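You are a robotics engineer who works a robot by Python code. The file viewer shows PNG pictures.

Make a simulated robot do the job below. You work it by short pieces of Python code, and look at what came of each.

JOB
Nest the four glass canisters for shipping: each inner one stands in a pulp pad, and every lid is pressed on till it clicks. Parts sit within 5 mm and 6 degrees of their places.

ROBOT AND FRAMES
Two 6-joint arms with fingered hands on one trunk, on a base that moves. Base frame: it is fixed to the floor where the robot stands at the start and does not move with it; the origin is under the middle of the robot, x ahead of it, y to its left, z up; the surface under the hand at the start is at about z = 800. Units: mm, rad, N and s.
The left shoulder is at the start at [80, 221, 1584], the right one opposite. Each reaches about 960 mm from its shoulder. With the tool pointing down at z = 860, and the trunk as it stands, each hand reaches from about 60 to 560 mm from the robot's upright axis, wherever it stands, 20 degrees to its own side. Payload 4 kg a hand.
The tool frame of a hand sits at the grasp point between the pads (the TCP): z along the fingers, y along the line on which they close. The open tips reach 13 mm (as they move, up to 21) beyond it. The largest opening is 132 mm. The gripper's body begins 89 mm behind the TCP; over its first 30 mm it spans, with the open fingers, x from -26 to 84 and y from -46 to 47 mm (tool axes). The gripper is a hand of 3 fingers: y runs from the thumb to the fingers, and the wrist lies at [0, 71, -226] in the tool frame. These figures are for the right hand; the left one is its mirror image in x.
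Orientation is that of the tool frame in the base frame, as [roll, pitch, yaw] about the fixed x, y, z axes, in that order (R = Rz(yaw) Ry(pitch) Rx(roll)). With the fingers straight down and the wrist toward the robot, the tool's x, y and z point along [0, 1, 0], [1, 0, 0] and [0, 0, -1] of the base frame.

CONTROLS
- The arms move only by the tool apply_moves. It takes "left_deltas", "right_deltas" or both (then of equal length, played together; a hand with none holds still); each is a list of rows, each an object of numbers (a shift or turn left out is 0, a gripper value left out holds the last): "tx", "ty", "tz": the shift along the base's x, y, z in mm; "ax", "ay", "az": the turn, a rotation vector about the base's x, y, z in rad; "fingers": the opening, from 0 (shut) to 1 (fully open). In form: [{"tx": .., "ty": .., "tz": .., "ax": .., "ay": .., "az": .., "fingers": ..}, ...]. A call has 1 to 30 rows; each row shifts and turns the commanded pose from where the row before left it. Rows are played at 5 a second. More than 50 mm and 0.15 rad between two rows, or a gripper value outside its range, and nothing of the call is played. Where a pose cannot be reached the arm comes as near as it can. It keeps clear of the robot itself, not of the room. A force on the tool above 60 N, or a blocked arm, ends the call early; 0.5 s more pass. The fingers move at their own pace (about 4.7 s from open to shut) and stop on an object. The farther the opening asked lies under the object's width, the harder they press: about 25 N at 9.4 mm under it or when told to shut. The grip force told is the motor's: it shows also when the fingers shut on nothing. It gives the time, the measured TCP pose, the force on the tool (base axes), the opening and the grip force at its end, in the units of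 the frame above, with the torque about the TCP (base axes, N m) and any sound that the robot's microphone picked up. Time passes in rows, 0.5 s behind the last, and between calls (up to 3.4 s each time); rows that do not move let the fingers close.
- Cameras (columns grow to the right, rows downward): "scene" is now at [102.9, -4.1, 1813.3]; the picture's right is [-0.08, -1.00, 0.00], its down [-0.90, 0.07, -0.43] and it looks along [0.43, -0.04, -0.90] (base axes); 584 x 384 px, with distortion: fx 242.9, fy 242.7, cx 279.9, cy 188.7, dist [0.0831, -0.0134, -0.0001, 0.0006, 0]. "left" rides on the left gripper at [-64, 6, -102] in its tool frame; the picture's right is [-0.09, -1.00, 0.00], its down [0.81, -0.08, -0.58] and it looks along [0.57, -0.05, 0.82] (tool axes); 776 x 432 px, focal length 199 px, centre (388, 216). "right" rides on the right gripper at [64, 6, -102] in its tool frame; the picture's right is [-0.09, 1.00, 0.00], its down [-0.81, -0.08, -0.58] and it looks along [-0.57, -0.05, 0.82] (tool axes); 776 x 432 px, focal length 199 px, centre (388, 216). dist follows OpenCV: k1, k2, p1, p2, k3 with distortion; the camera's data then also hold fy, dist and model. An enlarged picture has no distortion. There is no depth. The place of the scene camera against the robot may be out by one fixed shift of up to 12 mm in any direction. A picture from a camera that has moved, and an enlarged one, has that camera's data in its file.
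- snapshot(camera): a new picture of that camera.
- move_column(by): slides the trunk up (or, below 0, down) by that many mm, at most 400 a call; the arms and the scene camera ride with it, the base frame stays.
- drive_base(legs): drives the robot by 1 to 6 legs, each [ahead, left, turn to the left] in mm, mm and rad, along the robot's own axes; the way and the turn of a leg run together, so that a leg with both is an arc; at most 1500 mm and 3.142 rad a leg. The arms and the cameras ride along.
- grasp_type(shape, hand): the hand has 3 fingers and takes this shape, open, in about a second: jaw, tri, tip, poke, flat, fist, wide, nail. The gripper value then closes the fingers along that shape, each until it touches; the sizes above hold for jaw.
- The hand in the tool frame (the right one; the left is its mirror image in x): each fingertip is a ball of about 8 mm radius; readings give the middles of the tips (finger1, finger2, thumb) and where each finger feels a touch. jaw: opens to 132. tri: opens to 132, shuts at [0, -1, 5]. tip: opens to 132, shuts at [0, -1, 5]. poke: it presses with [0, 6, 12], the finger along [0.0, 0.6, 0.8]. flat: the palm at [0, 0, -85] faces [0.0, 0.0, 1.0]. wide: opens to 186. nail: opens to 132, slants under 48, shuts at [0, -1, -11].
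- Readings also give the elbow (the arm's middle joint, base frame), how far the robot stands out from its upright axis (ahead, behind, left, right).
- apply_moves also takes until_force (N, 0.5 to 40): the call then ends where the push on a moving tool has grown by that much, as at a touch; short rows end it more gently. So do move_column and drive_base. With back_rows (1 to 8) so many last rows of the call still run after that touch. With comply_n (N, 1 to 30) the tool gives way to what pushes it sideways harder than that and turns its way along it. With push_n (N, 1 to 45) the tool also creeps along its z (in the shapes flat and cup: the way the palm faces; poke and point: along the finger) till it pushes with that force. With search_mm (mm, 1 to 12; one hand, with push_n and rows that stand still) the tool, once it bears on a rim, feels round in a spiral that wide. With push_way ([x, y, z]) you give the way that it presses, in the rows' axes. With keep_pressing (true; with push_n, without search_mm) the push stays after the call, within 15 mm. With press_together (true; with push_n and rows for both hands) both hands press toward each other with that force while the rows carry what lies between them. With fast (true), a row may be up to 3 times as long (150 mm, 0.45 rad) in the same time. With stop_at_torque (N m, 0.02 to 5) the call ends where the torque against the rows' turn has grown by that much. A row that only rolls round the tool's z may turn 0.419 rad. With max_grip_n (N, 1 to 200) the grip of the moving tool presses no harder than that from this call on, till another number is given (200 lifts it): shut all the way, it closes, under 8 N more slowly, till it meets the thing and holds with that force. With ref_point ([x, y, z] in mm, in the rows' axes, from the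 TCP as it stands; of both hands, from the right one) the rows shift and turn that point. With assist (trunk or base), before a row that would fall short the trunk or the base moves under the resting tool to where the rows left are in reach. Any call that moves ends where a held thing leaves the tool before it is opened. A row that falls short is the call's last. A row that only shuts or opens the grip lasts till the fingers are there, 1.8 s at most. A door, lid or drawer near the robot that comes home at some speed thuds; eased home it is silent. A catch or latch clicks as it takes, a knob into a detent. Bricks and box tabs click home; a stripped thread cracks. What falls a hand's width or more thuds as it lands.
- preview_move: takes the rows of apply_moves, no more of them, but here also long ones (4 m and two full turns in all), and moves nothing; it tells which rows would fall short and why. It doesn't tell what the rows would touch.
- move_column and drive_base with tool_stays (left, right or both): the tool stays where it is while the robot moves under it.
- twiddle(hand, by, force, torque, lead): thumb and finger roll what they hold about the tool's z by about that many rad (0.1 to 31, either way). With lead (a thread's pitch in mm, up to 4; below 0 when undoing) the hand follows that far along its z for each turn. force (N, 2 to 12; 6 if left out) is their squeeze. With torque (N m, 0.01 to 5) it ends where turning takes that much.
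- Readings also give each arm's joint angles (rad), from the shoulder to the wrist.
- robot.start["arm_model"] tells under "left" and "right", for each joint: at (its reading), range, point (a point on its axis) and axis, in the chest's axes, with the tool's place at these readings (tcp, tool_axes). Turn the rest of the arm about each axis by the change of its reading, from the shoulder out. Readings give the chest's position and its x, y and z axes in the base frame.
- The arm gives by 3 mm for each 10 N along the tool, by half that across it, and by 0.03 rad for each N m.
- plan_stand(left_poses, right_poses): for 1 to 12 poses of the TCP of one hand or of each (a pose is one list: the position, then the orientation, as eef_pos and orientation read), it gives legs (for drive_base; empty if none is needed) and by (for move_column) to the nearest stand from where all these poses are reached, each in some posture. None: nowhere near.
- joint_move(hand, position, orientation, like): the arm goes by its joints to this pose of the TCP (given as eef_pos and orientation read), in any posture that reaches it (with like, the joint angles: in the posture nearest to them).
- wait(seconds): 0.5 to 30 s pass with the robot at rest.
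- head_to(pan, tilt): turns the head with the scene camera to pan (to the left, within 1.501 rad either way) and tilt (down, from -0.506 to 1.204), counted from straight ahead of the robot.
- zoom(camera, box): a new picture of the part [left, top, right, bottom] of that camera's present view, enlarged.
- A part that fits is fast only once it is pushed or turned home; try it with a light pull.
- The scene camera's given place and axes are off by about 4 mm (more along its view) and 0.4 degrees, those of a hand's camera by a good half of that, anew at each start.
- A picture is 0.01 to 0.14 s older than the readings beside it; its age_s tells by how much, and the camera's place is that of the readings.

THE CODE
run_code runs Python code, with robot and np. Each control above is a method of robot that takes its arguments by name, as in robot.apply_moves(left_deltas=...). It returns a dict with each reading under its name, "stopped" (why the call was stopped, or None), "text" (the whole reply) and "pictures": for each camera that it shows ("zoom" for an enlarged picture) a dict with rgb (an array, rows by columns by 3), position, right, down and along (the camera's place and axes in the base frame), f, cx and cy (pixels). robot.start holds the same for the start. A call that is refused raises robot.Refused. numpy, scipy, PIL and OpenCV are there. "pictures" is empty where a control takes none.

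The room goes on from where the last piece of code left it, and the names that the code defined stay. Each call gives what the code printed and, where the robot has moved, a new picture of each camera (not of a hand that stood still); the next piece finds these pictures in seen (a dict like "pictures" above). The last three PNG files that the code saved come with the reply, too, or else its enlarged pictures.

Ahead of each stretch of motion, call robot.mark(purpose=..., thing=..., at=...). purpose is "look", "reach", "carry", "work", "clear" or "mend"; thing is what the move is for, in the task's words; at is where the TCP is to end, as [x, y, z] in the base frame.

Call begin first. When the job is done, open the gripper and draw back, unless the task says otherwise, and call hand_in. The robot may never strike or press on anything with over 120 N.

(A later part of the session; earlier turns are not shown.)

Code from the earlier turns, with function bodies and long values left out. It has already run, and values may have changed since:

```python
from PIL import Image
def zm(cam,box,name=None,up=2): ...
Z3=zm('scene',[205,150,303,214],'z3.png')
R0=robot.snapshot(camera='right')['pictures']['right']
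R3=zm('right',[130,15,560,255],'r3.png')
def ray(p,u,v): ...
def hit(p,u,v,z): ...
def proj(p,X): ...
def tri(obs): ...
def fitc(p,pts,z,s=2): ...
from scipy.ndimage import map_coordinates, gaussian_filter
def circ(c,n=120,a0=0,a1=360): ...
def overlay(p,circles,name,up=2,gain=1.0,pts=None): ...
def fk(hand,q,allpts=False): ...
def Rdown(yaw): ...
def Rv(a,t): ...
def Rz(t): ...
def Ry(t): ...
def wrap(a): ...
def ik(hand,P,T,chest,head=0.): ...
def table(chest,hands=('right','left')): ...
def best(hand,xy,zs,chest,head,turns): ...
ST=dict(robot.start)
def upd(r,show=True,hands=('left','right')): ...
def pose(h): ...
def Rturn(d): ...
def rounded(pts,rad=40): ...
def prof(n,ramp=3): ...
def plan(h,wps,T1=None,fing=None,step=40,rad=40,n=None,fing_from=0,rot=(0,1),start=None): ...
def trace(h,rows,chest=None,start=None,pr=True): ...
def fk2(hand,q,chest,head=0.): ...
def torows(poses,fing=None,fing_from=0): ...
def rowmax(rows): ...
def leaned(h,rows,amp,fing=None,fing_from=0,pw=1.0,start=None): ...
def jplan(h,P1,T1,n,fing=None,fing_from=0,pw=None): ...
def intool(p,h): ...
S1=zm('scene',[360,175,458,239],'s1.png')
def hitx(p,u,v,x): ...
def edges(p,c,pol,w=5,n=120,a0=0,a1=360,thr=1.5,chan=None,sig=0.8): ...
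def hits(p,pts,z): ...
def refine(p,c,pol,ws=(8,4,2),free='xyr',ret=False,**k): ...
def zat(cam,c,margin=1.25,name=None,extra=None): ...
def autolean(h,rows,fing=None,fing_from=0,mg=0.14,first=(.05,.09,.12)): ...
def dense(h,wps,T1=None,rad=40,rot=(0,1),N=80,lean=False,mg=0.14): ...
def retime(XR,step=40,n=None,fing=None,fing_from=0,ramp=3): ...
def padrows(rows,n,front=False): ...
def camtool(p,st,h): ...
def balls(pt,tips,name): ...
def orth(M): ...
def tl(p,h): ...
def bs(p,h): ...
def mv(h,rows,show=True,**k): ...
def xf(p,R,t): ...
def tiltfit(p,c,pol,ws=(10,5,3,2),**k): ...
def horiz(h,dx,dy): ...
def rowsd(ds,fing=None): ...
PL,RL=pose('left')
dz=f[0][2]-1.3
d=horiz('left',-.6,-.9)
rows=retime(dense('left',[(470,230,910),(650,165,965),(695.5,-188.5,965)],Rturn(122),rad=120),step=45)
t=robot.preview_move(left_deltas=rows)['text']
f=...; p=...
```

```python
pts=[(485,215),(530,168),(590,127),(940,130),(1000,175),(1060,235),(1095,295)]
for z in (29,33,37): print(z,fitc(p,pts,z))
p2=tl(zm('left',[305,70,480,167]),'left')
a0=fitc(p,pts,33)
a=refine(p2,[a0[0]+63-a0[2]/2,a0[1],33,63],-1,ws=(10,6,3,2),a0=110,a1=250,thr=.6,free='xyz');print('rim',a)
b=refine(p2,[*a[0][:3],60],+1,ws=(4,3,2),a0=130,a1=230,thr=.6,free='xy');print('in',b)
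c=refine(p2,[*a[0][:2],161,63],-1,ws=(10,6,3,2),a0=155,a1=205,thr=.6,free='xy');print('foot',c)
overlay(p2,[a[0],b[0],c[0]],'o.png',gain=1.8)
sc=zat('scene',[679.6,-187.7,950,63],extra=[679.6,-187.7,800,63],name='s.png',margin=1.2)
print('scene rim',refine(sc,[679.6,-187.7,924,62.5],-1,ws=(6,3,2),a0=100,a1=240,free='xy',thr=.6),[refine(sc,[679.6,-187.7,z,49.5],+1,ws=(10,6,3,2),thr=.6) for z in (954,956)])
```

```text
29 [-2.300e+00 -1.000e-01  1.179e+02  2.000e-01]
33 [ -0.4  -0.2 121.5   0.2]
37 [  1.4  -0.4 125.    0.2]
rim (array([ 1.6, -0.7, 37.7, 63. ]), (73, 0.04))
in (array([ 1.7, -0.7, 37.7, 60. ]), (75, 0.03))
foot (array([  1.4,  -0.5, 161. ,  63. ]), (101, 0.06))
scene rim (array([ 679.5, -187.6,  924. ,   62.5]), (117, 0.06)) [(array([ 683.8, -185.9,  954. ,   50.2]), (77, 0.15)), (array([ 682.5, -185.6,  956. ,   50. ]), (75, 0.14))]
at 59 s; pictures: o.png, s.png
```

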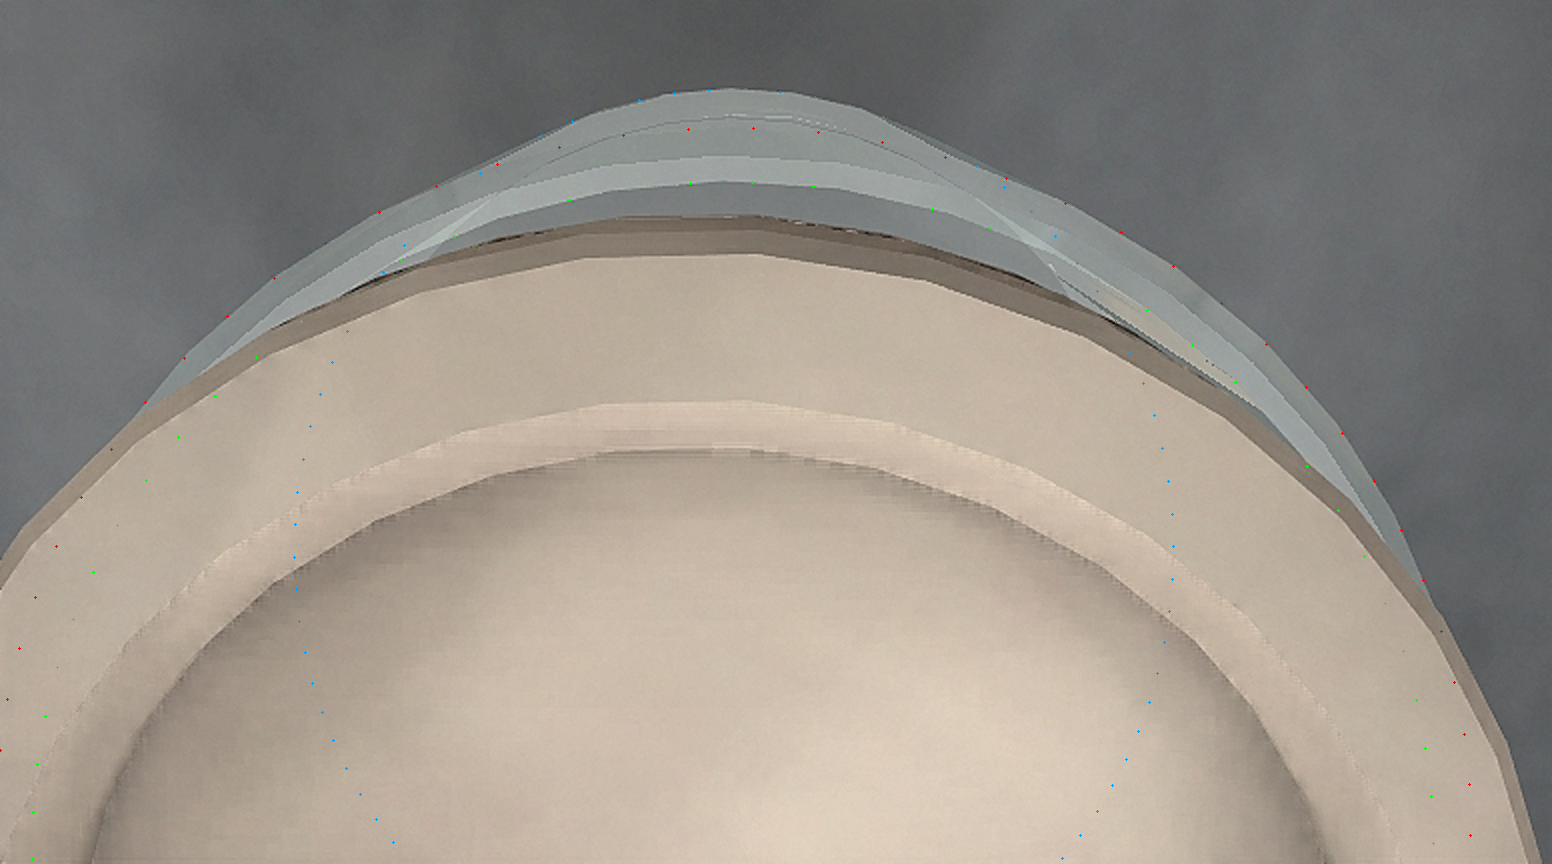

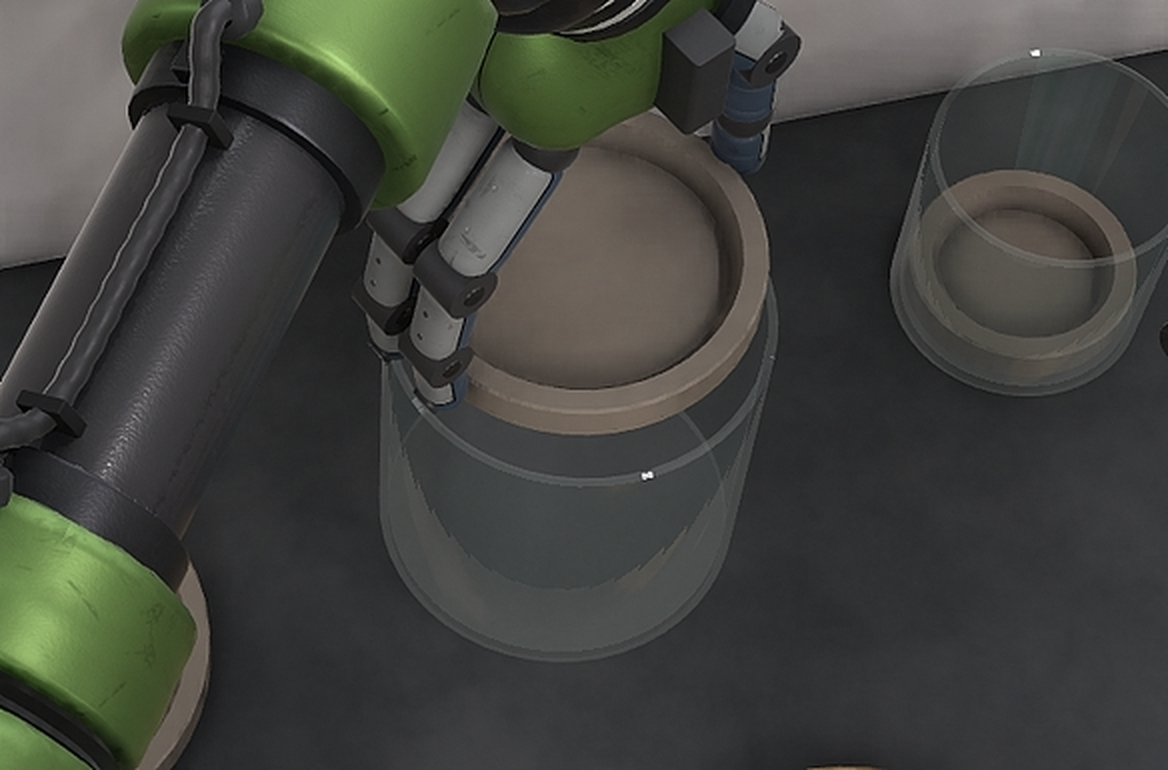

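```python
P,R=pose('left');Bpos=P+R@[1.6,-.7,37.7];print(Bpos)
d=horiz('left',1.4,-1.9)
r=mv('left',rowsd([d*.5+[0,0,-4],d*.5+[0,0,-5],[0,0,-5],[0,0,-4.5],[0,0,-3.5],[0,0,-2]]),until_force=2.5)
p=tl(zm('left',[210,65,570,265],'g.png'),'left');f=tiltfit(p,[0,1.3,1,50],+1,ws=(8,4,2));print(f)
print(refine(p,[0.2,1.2,13.7,63],-1,ws=(6,3,2),a0=100,a1=260,thr=.6,free='xyz'))
```

```text
[ 693.46620503 -188.16042899  926.90889269]
time_s: 60.4
left_eef_pos: [695.7, -189.9, 941.3]
left_orientation: [-3.139, 0.002, -2.583]
left_contact_force: [-0.8, -0.4, -0.5]
left_torque: [0.02, -0.01, -0.02]
left_width: 111.9
left_grasp_force: 8.0
left_shape: jaw
left_fingertips: [[-12.3, 63.2, 5.8], [12.3, 63.1, 4.6], [0.5, -62.9, 4.0]]
left_touch: [[-11.3, 56.8, 6.1], [10.3, 58.6, 5.1], [-0.4, -55.9, 2.8]]
robot x, y, heading: [82.6, -64.3, -0.002]
chest position: [86.4, -62.9, 1484.1]
(array([0.5, 1.1, 1.2]), array([0.3, 0.1]), 110, 0.042)
(array([-0.1,  2.1, 16.4, 63. ]), (71, 0.06))
at 60 s; pictures: scene, left, g.png
```

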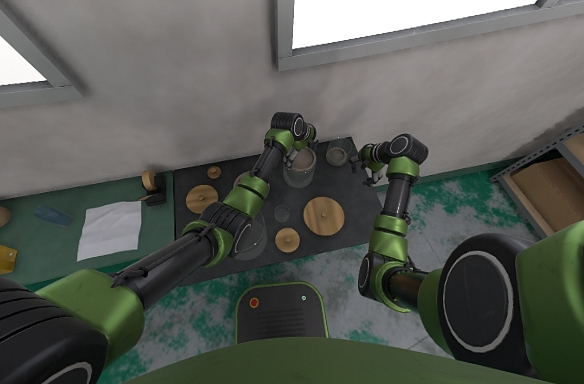

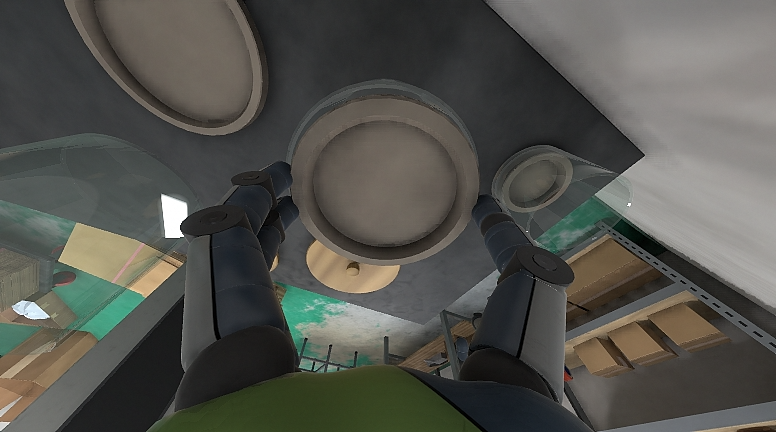

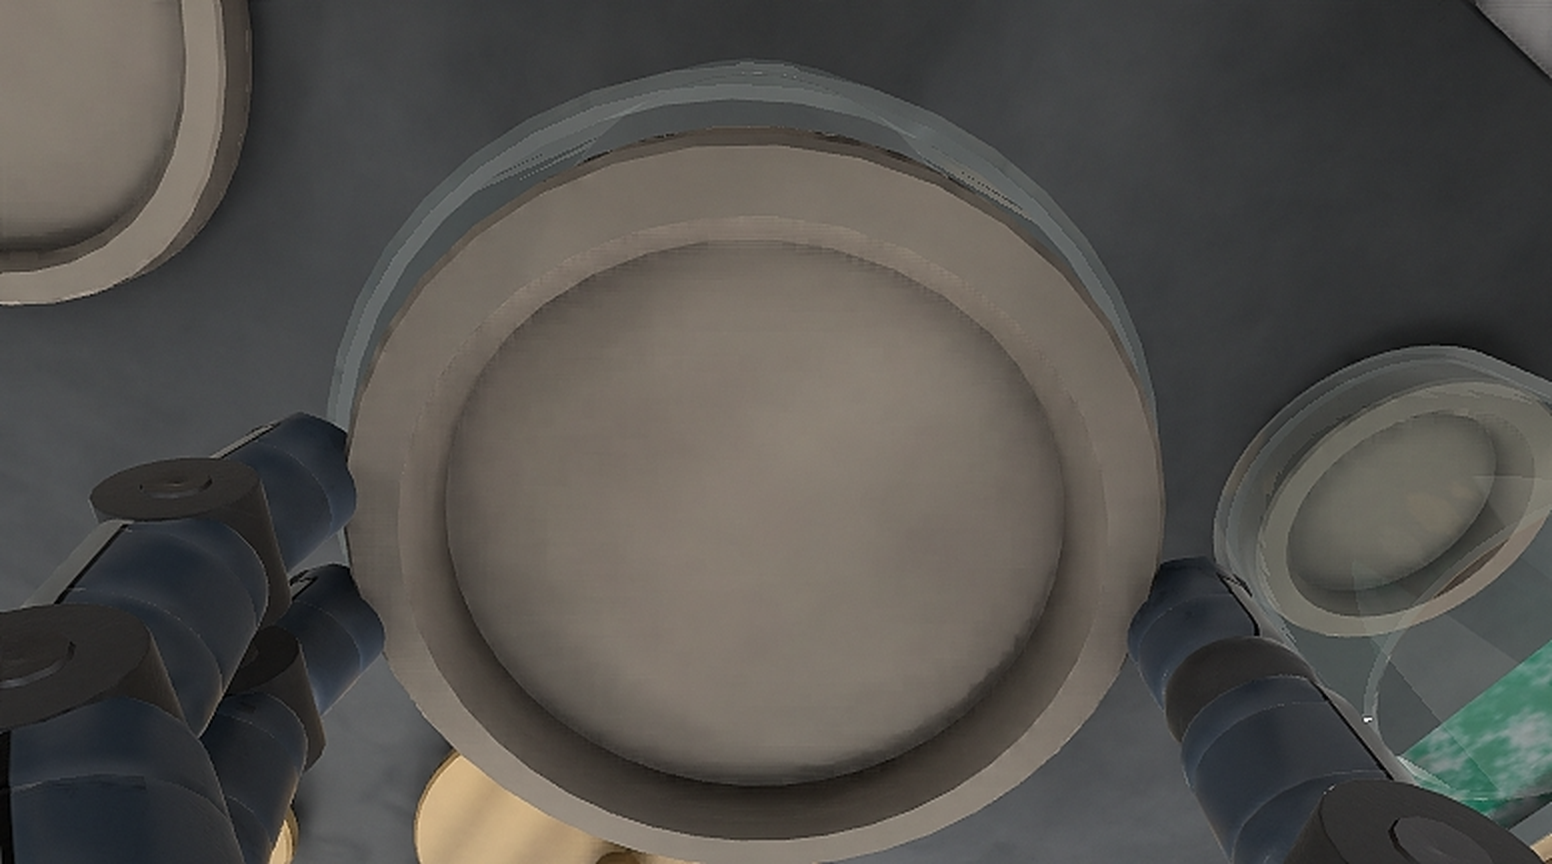

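```python
d=horiz('left',-.5,1.0)
r=mv('left',rowsd([d+[0,0,-1.5],[0,0,-1.3]]),until_force=2.5)
robot.mark(purpose='clear',thing='middle pulp pad',at=[695,-189,939])
r=mv('left',[dict(fingers=126/132)])
p=tl(zm('left',[210,65,570,265],'g.png'),'left');f=tiltfit(p,[0,1.3,116,50],+1,ws=(12,8,4,2));print(f)
rim=tiltfit(p,[0.2,1.2,13.7,63],-1,ws=(6,3,2),thr=.6);print(rim)
```

```text
time_s: 61.2
left_eef_pos: [694.5, -189.9, 940.0]
left_orientation: [-3.138, 0.002, -2.583]
left_contact_force: [-0.1, -0.1, 0.4]
left_torque: [0.01, 0.02, -0.01]
left_width: 111.9
left_grasp_force: 7.7
left_shape: jaw
left_fingertips: [[-12.3, 63.2, 5.8], [12.3, 63.1, 4.6], [0.5, -62.9, 4.0]]
left_touch: [[-11.5, 57.9, 6.6], [10.5, 57.9, 6.1], [-1.1, -57.2, 2.8]]
robot x, y, heading: [82.6, -64.3, -0.002]
chest position: [86.2, -62.8, 1484.1]
time_s: 62.2
left_eef_pos: [694.3, -190.1, 939.5]
left_orientation: [-3.139, 0.002, -2.583]
left_contact_force: [0.1, -0.1, -0.1]
left_mean force: [0.08, 0.22, 0.08]
left_torque: [-0.01, 0.01, -0.02]
left_width: 126.6
left_grasp_force: 0.1
left_shape: jaw
left_fingertips: [[-12.3, 70.6, 6.0], [12.3, 70.7, 5.1], [0.1, -71.6, 3.9]]
robot x, y, heading: [82.6, -64.3, -0.002]
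chest position: [86.4, -63.0, 1484.1]
heard: thud
(array([  2.3,   1.9, 118.9]), array([-1.4, -3.6]), 142, 0.133)
(array([ 0.4,  1.3, 12.8]), array([-1. , -0.6]), 144, 0.072)
at 62 s; pictures: scene, left, g.png
```

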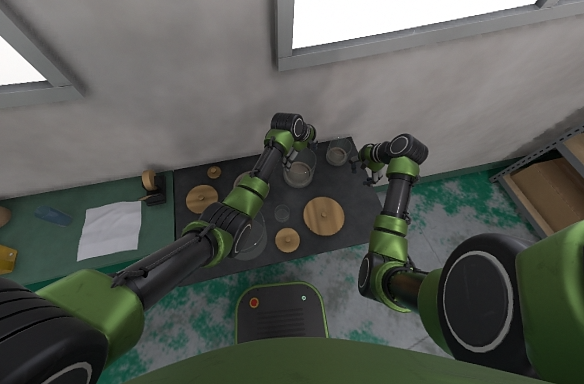

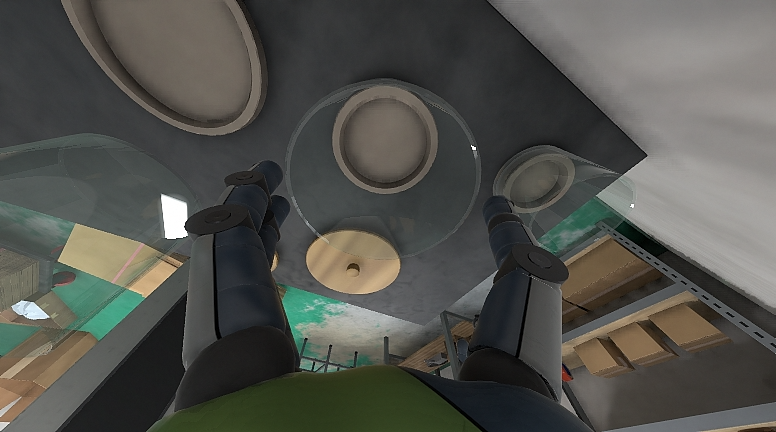

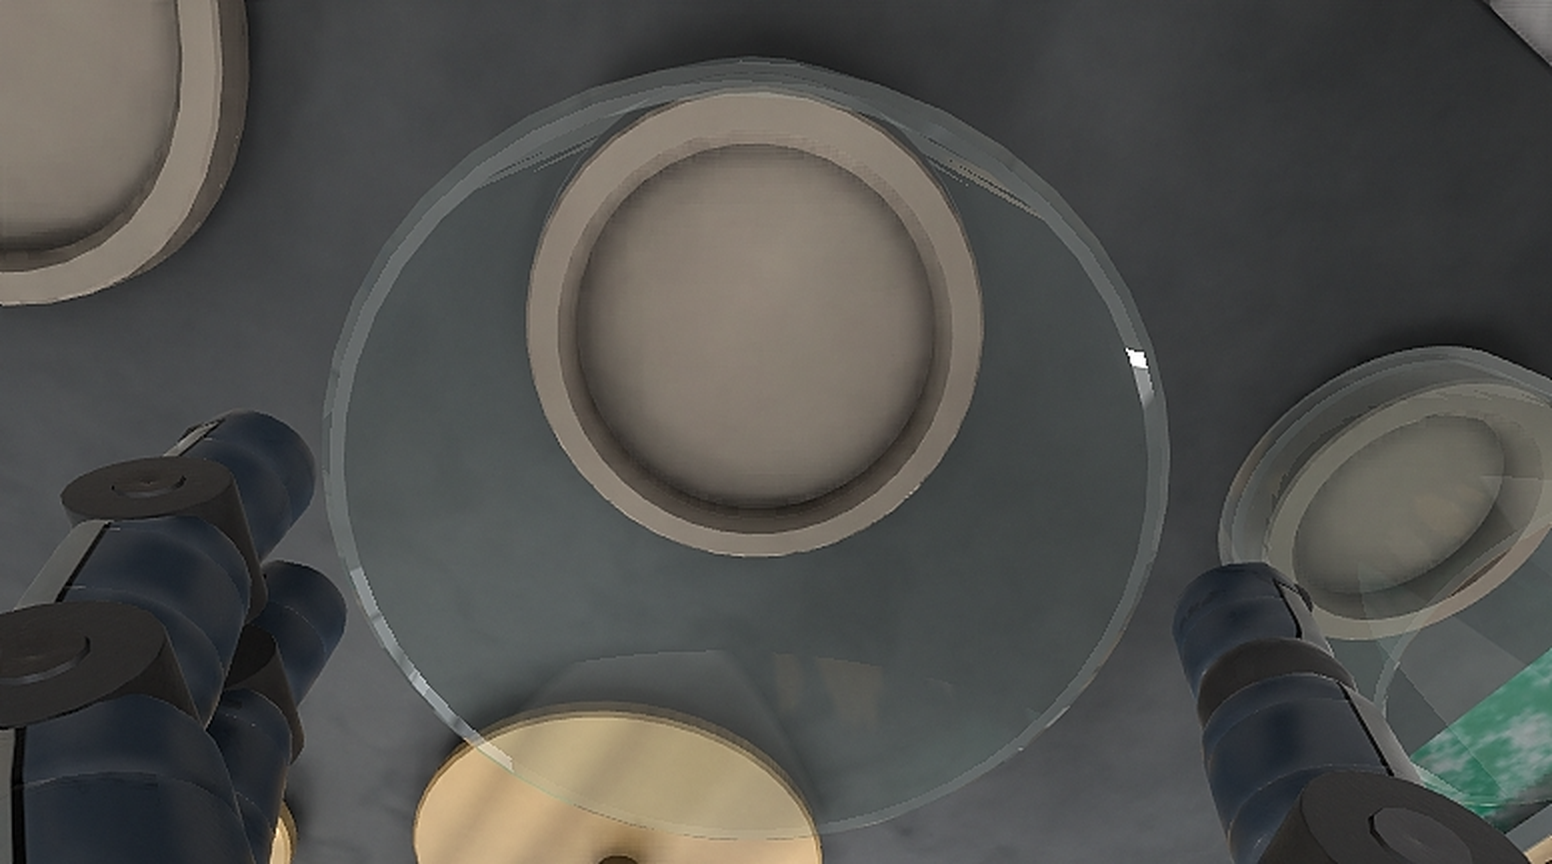

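```python
p=tl(zm('left',[285,78,485,200]),'left');f=tiltfit(p,[1,1.5,119,58.5],-1,ws=(12,8,4,2));print('padM',f)
P,R=pose('left');padMpos=P+R@f[0];Bpos=P+R@rim[0];print(padMpos,Bpos)
if np.abs(f[1]).max()<2:
    rows=retime(dense('left',[P+[0,0,25],(712,-40,960),(727,167,900),(727,167,862)],Rturn(130),rad=50),step=40,fing=42,fing_from=1,n=17)
    trace('left',rows);t=robot.preview_move(left_deltas=rows)['text'];print(t)
    print('wall near lid',hit(Z3,340/2,98/2,800)+[15,3,0])
```

```text
padM (array([  1.6,   2.6, 121.4]), array([ 0.3, -1.2]), 167, 0.089)
[ 691.93794152 -188.88140792  818.09070994] [ 693.31111378 -189.22416859  926.69589818]
17 rows, margins [0.43 0.42 0.44 0.47 0.5  0.54 0.58 0.62 0.67 0.72 0.77 0.76 0.76 0.77
 0.81 0.85 0.87]
every row is in reach
left fingertips at the last pose, as now bent (base frame): [[691.0, 229.0, 855.0], [672.0, 214.0, 856.0], [773.0, 112.0, 857.0]]
wall near lid [787.59502331 169.9095781  800.        ]
at 62 s; pictures: scene, 143_zoom.png
```

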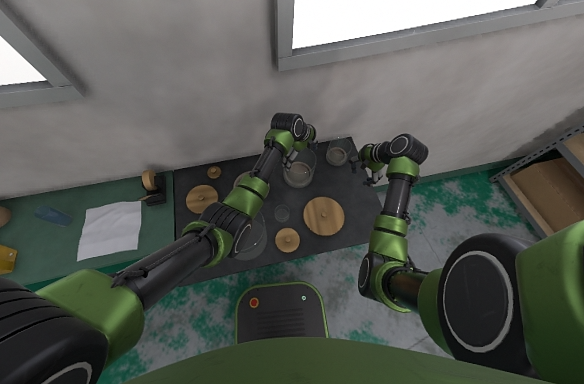

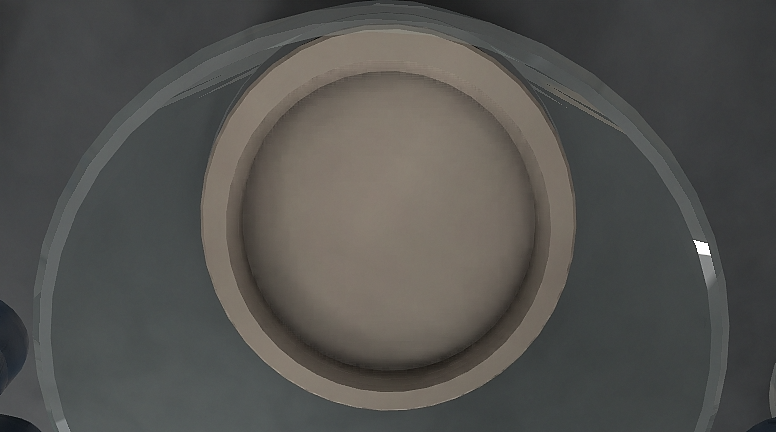

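```python
Lw=bs(zm('left',[400,0,776,209]),'left');Lf=bs(robot.snapshot(camera='left')['pictures']['left'],'left');Rf=bs(robot.snapshot(camera='right')['pictures']['right'],'right')
Sw=zm('scene',[160,100,370,238],'sw.png')
e1=hit(Lf,487,0,800);e2=hit(Lf,646,158,800);print('edge',e1,e2)
tdir=(e2-e1)/np.linalg.norm(e2-e1);nrm=np.array([-tdir[1],tdir[0],0]);print(nrm,np.degrees(np.arctan2(nrm[1],nrm[0])))
def walltex(p,off,ss,zs):
    S,Z=np.meshgrid(ss,zs);X=e1+S[...,None]*tdir+off*nrm;X[...,2]=Z;U=proj(p,X.reshape(-1,3))-.5
    return map_coordinates(p['rgb'].astype(float).mean(2),[U[:,1],U[:,0]],order=1,cval=np.nan).reshape(S.shape)
ss=np.arange(-100,420,2.);zs=np.arange(1100,800,-2.)
ims=[walltex(q,0,ss,zs) for q in (Lf,R0,Rf)]
Image.fromarray(np.clip((np.nan_to_num(np.hstack(ims))-70)*2.2,0,255).astype(np.uint8)).resize((1560,300)).save('w.png')
for z in (0,80,100,120): print(z,[round(float((hit(R3,u/2,v/2,z)-e1)@nrm),1) for u,v in ((1170,775),(1173,860),(1155,780))],[round(float((hit(S1,u/2,v/2,z)+[13,-3,0]-e1)@nrm),1) for u,v in ((222,88),(640,3),(250,152))])
```

```text
edge [ 840.16557582 -186.24454205  800.        ] [ 875.57399766 -458.0509145   800.        ]
[0.99162126 0.12917925 0.        ] 7.422167006764096
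0 [32.8, 31.4, 3.6] [45.9, 47.5, -4.3]
80 [13.7, 12.4, -13.4] [13.1, 14.7, -34.9]
100 [8.9, 7.6, -17.6] [4.9, 6.5, -42.5]
120 [4.1, 2.9, -21.9] [-3.3, -1.7, -50.2]
at 62 s; pictures: sw.png, w.png
```

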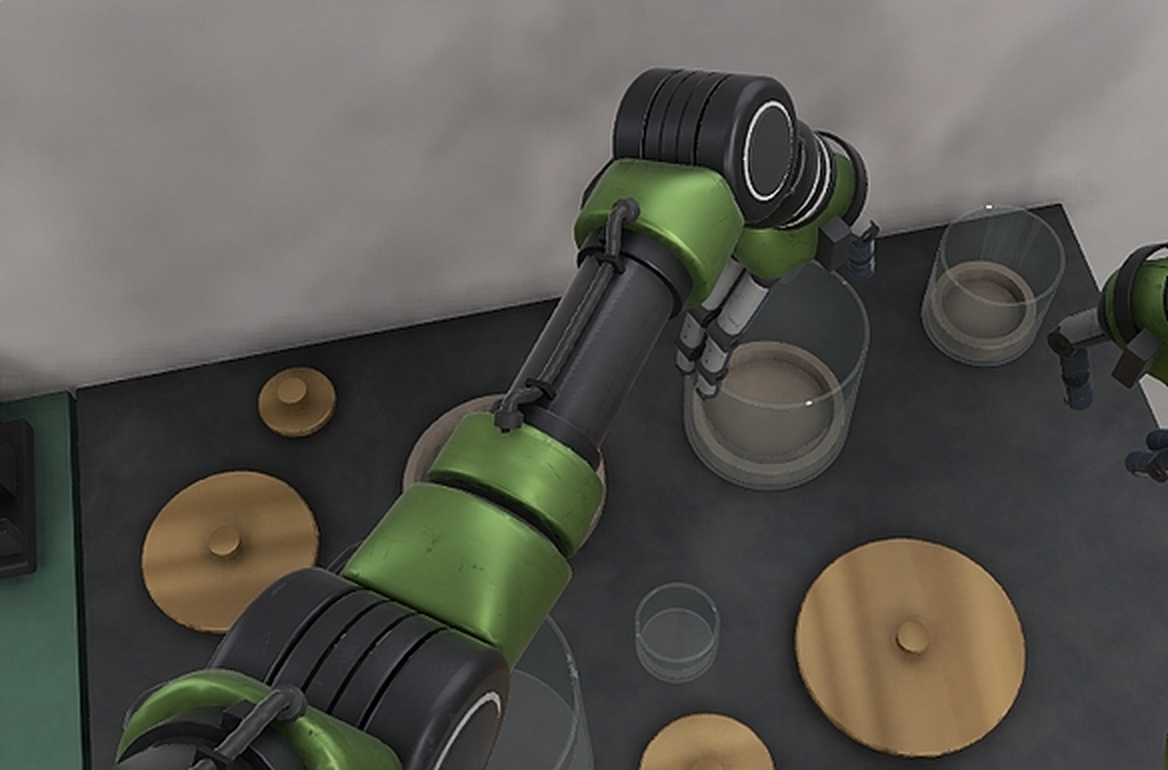

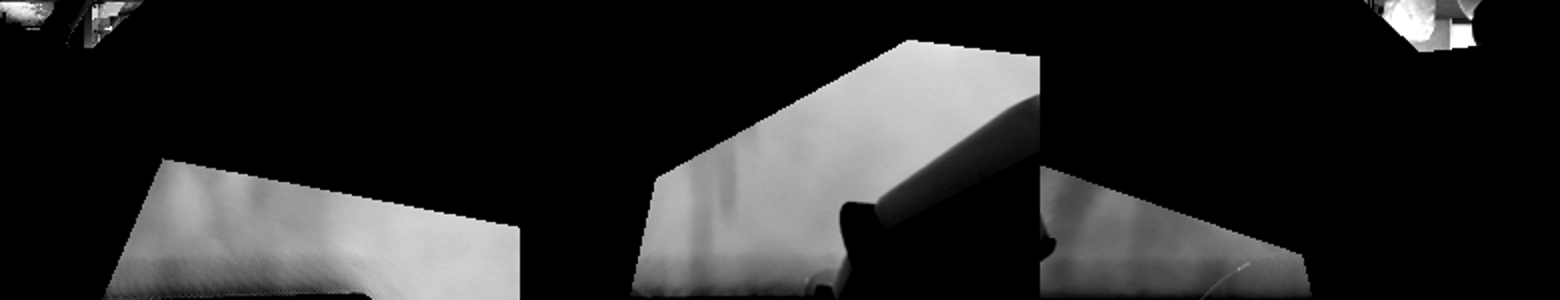

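```python
P,R=pose('left')
rows=retime(dense('left',[P+[0,0,25],(665,0,950),(685,160,890),(726,167,862)],Rturn(152),rad=60,rot=(.2,.85)),step=40,fing=38,fing_from=1,n=20)
trace('left',rows);t=robot.preview_move(left_deltas=rows)['text'];print(t)
if t.startswith('every'):
    robot.mark(purpose='reach',thing='smallest lid',at=[729,167,832])
    r=mv('left',rows,max_grip_n=200)
    p=tl(zm('left',[290,110,490,221],'g.png'),'left')
```

```text
20 rows, margins [0.44 0.42 0.44 0.46 0.48 0.47 0.45 0.44 0.43 0.43 0.43 0.43 0.44 0.44
 0.45 0.46 0.52 0.56 0.58 0.59]
every row is in reach
left fingertips at the last pose, as now bent (base frame): [[670.0, 212.0, 855.0], [658.0, 191.0, 856.0], [790.0, 134.0, 857.0]]
time_s: 67.6
left_eef_pos: [728.2, 166.9, 862.0]
left_orientation: [3.139, -0.002, -2.061]
left_contact_force: [0.0, 0.3, -0.4]
left_torque: [-0.03, -0.03, -0.03]
left_width: 38.3
left_grasp_force: 0.0
left_shape: jaw
left_fingertips: [[-12.0, 27.5, 5.1], [11.9, 25.8, 5.4], [0.0, -28.8, 4.0]]
robot x, y, heading: [82.6, -64.3, -0.002]
chest position: [84.8, -61.7, 1483.6]
at 68 s; pictures: scene, left, g.png
```

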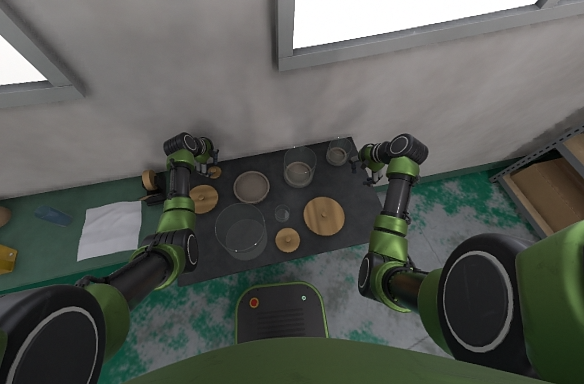

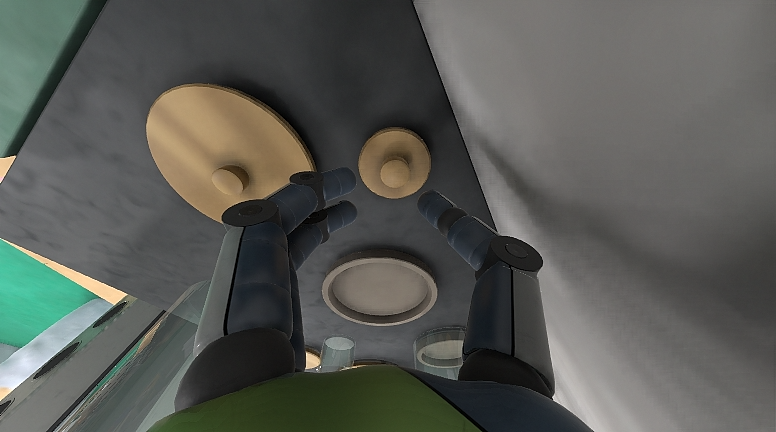

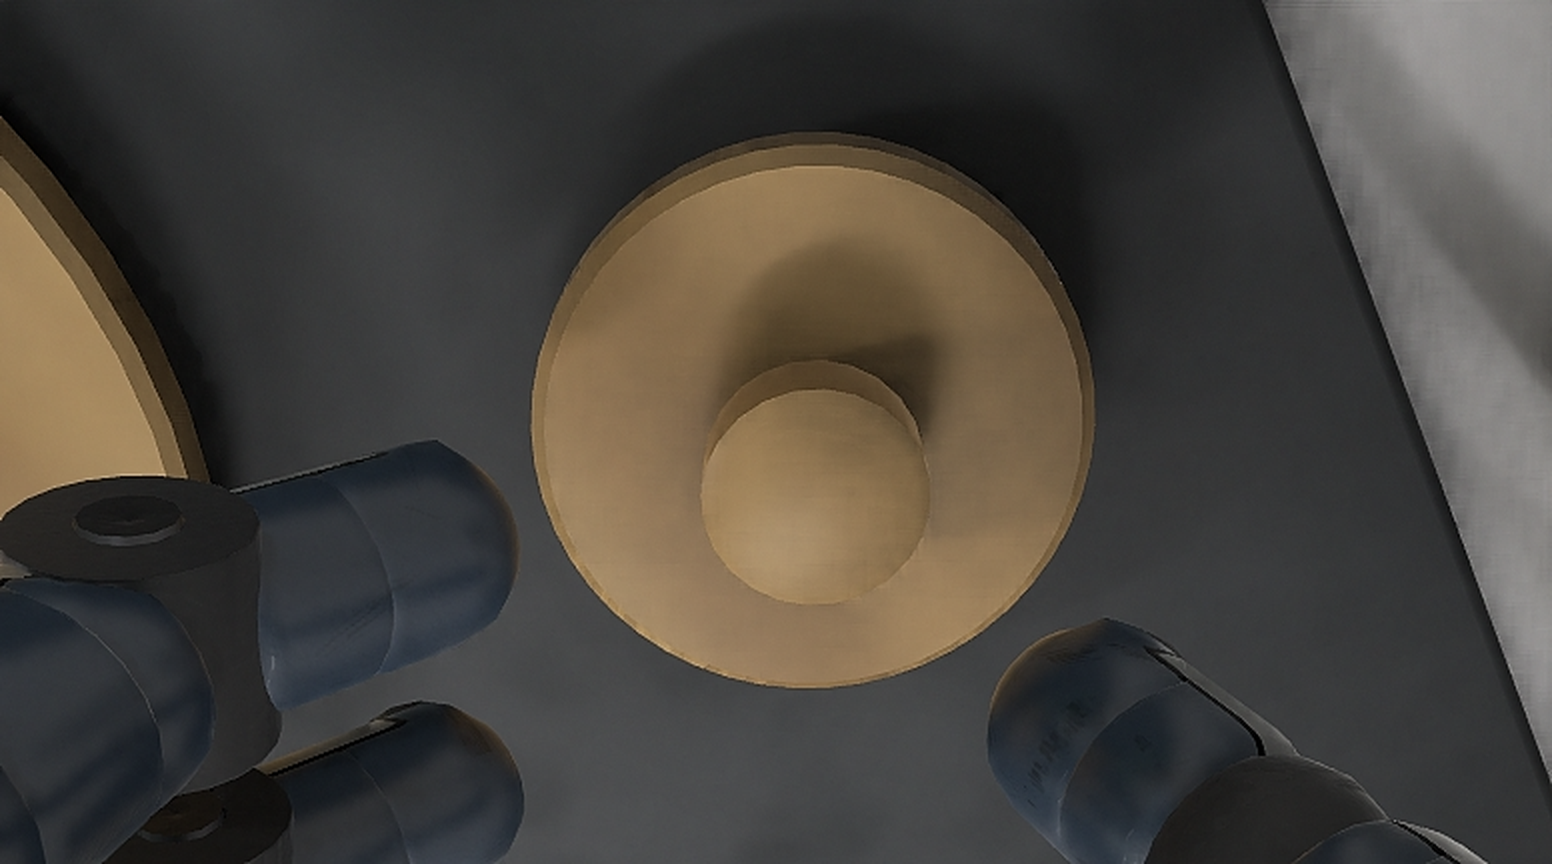

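```python
kn=[(701,497),(815,389),(930,497),(815,604),(735,420),(897,420)];lt=[(544,420),(812,166),(1082,420),(622,240),(1003,240),(622,605)];lo=[(531,420),(1096,420),(812,688),(612,612),(1012,608)]
for z in (28,31,34): print('knob',z,fitc(p,kn,z))
for z in (42,44,46,48): print('top',z,fitc(p,lt,z),'outer',fitc(p,lo,z))
print('edge',hit(p,1264/2,0,61),hit(p,1550/2,790/2,61))
Rf=bs(robot.snapshot(camera='right')['pictures']['right'],'right')
q=bs(zm('right',[300,275,430,347],'side.png'),'right')
q2=tl(zm('left',[150,120,320,215],'side2.png'),'left')
```

```text
knob 28 [-8.6 -5.1 21.   0. ]
knob 31 [-7.4 -5.3 21.5  0. ]
knob 34 [-6.1 -5.5 21.9  0. ]
top 42 [-8.3 -5.2 52.9  0.2] outer [-8.5 -5.3 55.7  0.1]
top 44 [-7.5 -5.3 53.6  0.2] outer [-7.7 -5.4 56.5  0.1]
top 46 [-6.7 -5.4 54.3  0.2] outer [-6.9 -5.5 57.2  0.1]
top 48 [-5.9 -5.6 55.   0.2] outer [-6.2 -5.7 58.   0.1]
edge [-49.14400457 -44.44606806  61.        ] [  36.22877737 -106.61139349   61.        ]
at 68 s; pictures: side.png, side2.png
```

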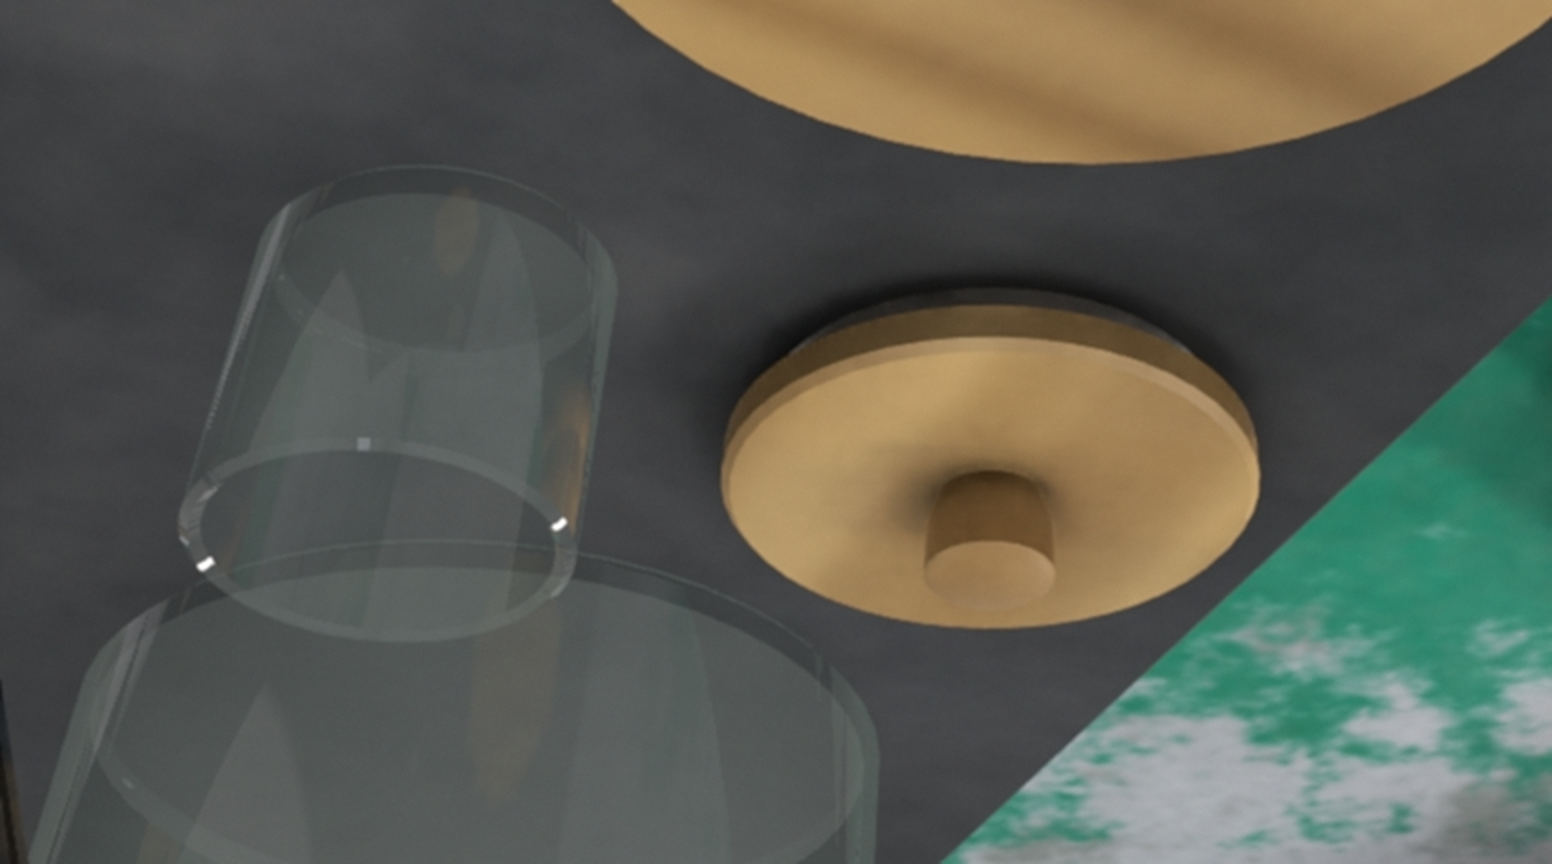

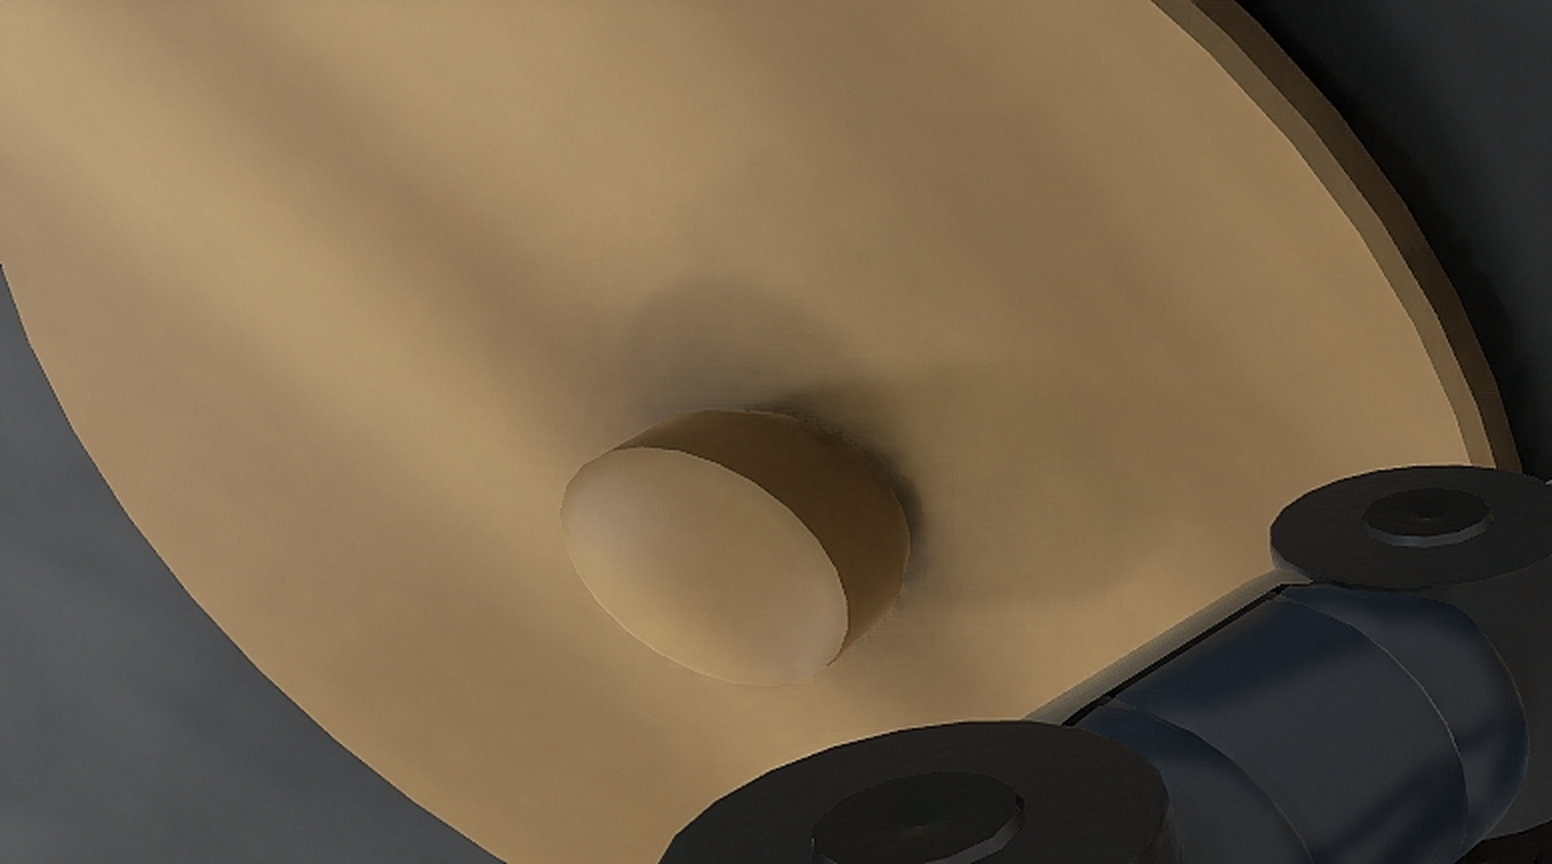

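```python
d=horiz('left',-6.3,-6.5)
r=mv('left',rowsd([d*.25+[0,0,-3],d*.3+[0,0,-4],d*.3+[0,0,-4],d*.15+[0,0,-4.5],[0,0,-5],[0,0,-5],[0,0,-4],[0,0,-2.3]],fing=33),until_force=3)
p=tl(zm('left',[290,130,490,241],'g.png'),'left')
WOOD=[1,0,-1]
print(refine(p,[0,1,15,27.3],0,ws=(10,5,2),a0=120,a1=240,free='xyz'),refine(p,[0,1,1,10.9],0,ws=(10,5,2),free='xyz'))
```

```text
time_s: 69.6
left_eef_pos: [734.9, 169.8, 828.8]
left_orientation: [3.139, -0.002, -2.061]
left_contact_force: [-0.1, 0.3, 0.3]
left_torque: [-0.02, 0.0, 0.0]
left_width: 34.1
left_grasp_force: 0.1
left_shape: jaw
left_fingertips: [[-11.8, 24.2, 5.3], [11.5, 24.6, 4.6], [0.0, -25.9, 4.6]]
robot x, y, heading: [82.6, -64.3, -0.002]
chest position: [84.9, -61.7, 1483.6]
(array([-0.2, -0.4, 13.5, 27.3]), (112, 0.0)) (array([-0.3, -0.4,  0.4, 10.9]), (110, 0.03))
at 70 s; pictures: scene, left, g.png
```

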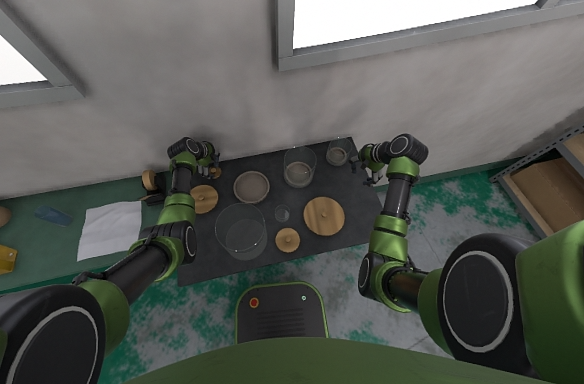

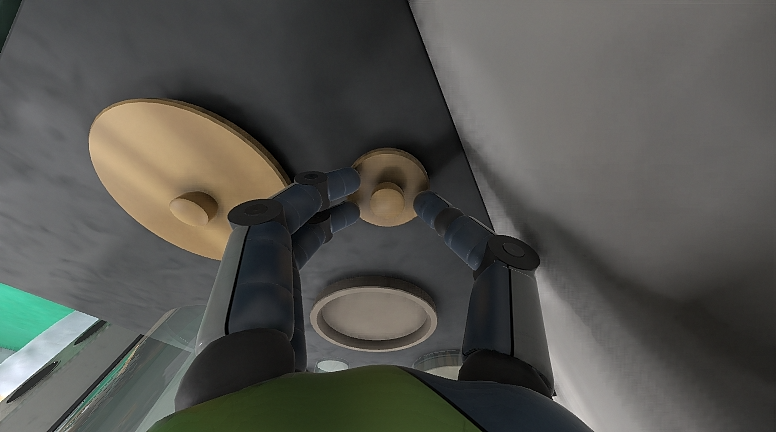

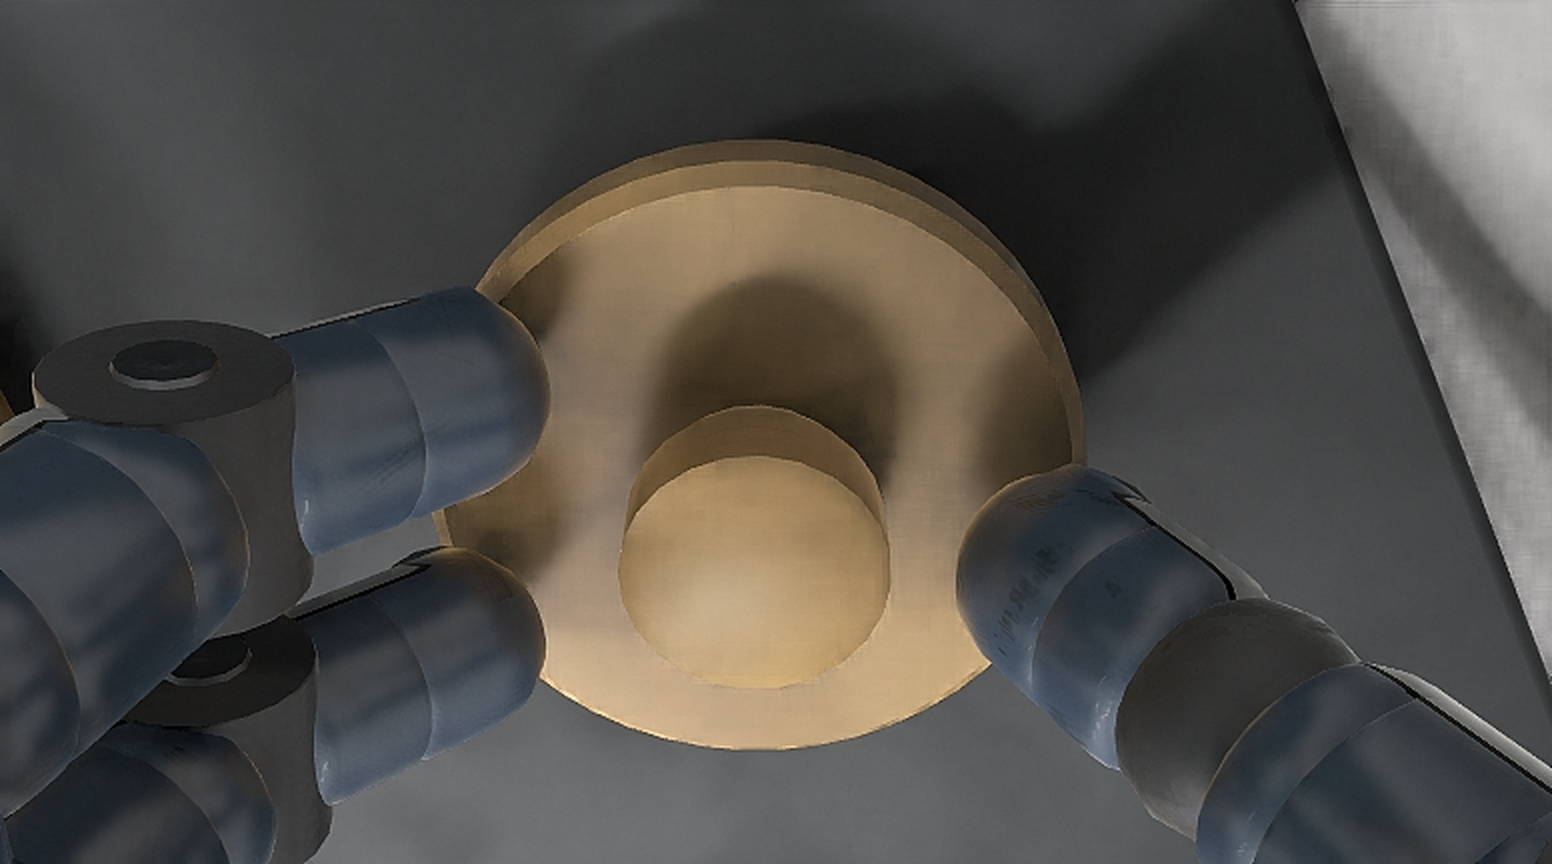

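```python
d=horiz('left',0,-1.0)
r=mv('left',rowsd([d+[0,0,.7]],fing=0)+[dict(fingers=0.)],max_grip_n=14)
p=tl(zm('left',[290,130,490,241],'g.png'),'left')
print(tiltfit(p,[0,2,14.3,27.3],0,ws=(10,5,3,2)),refine(p,[0,2,1,10.9],0,ws=(10,5,2),free='xyz'))
rows=retime(dense('left',[(715,165,880),(600,40,900),(518,-104,888)],Rturn(108),rad=60,rot=(.2,1)),step=36)
trace('left',rows);t=robot.preview_move(left_deltas=rows)['text'];print(t)
```

```text
time_s: 70.6
left_eef_pos: [736.2, 169.5, 829.2]
left_orientation: [3.139, -0.002, -2.061]
left_contact_force: [-0.2, -0.3, 0.6]
left_torque: [0.02, 0.0, 0.05]
left_width: 15.6
left_grasp_force: 0.4
left_shape: jaw
left_fingertips: [[-11.6, 13.8, 5.8], [11.7, 16.8, 5.1], [0.4, -16.5, 4.1]]
left_touch: [[-6.4, 8.6, 5.3], [6.8, 11.4, 5.4], [1.2, -8.0, 3.8]]
robot x, y, heading: [82.6, -64.3, -0.002]
chest position: [84.8, -61.7, 1483.6]
(array([ 0.5,  1.3, 14.5]), array([1.9, 1.2]), 112, 0.041) (array([ 0.1,  1.6,  0.6, 10.9]), (106, 0.03))
14 rows, margins [0.65 0.6  0.53 0.5  0.53 0.55 0.58 0.59 0.61 0.62 0.64 0.65 0.65 0.66]
every row is in reach
left fingertips at the last pose, as now bent (base frame): [[525.0, -87.0, 883.0], [501.0, -92.0, 884.0], [523.0, -120.0, 885.0]]
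at 71 s; pictures: scene, left, g.png
```

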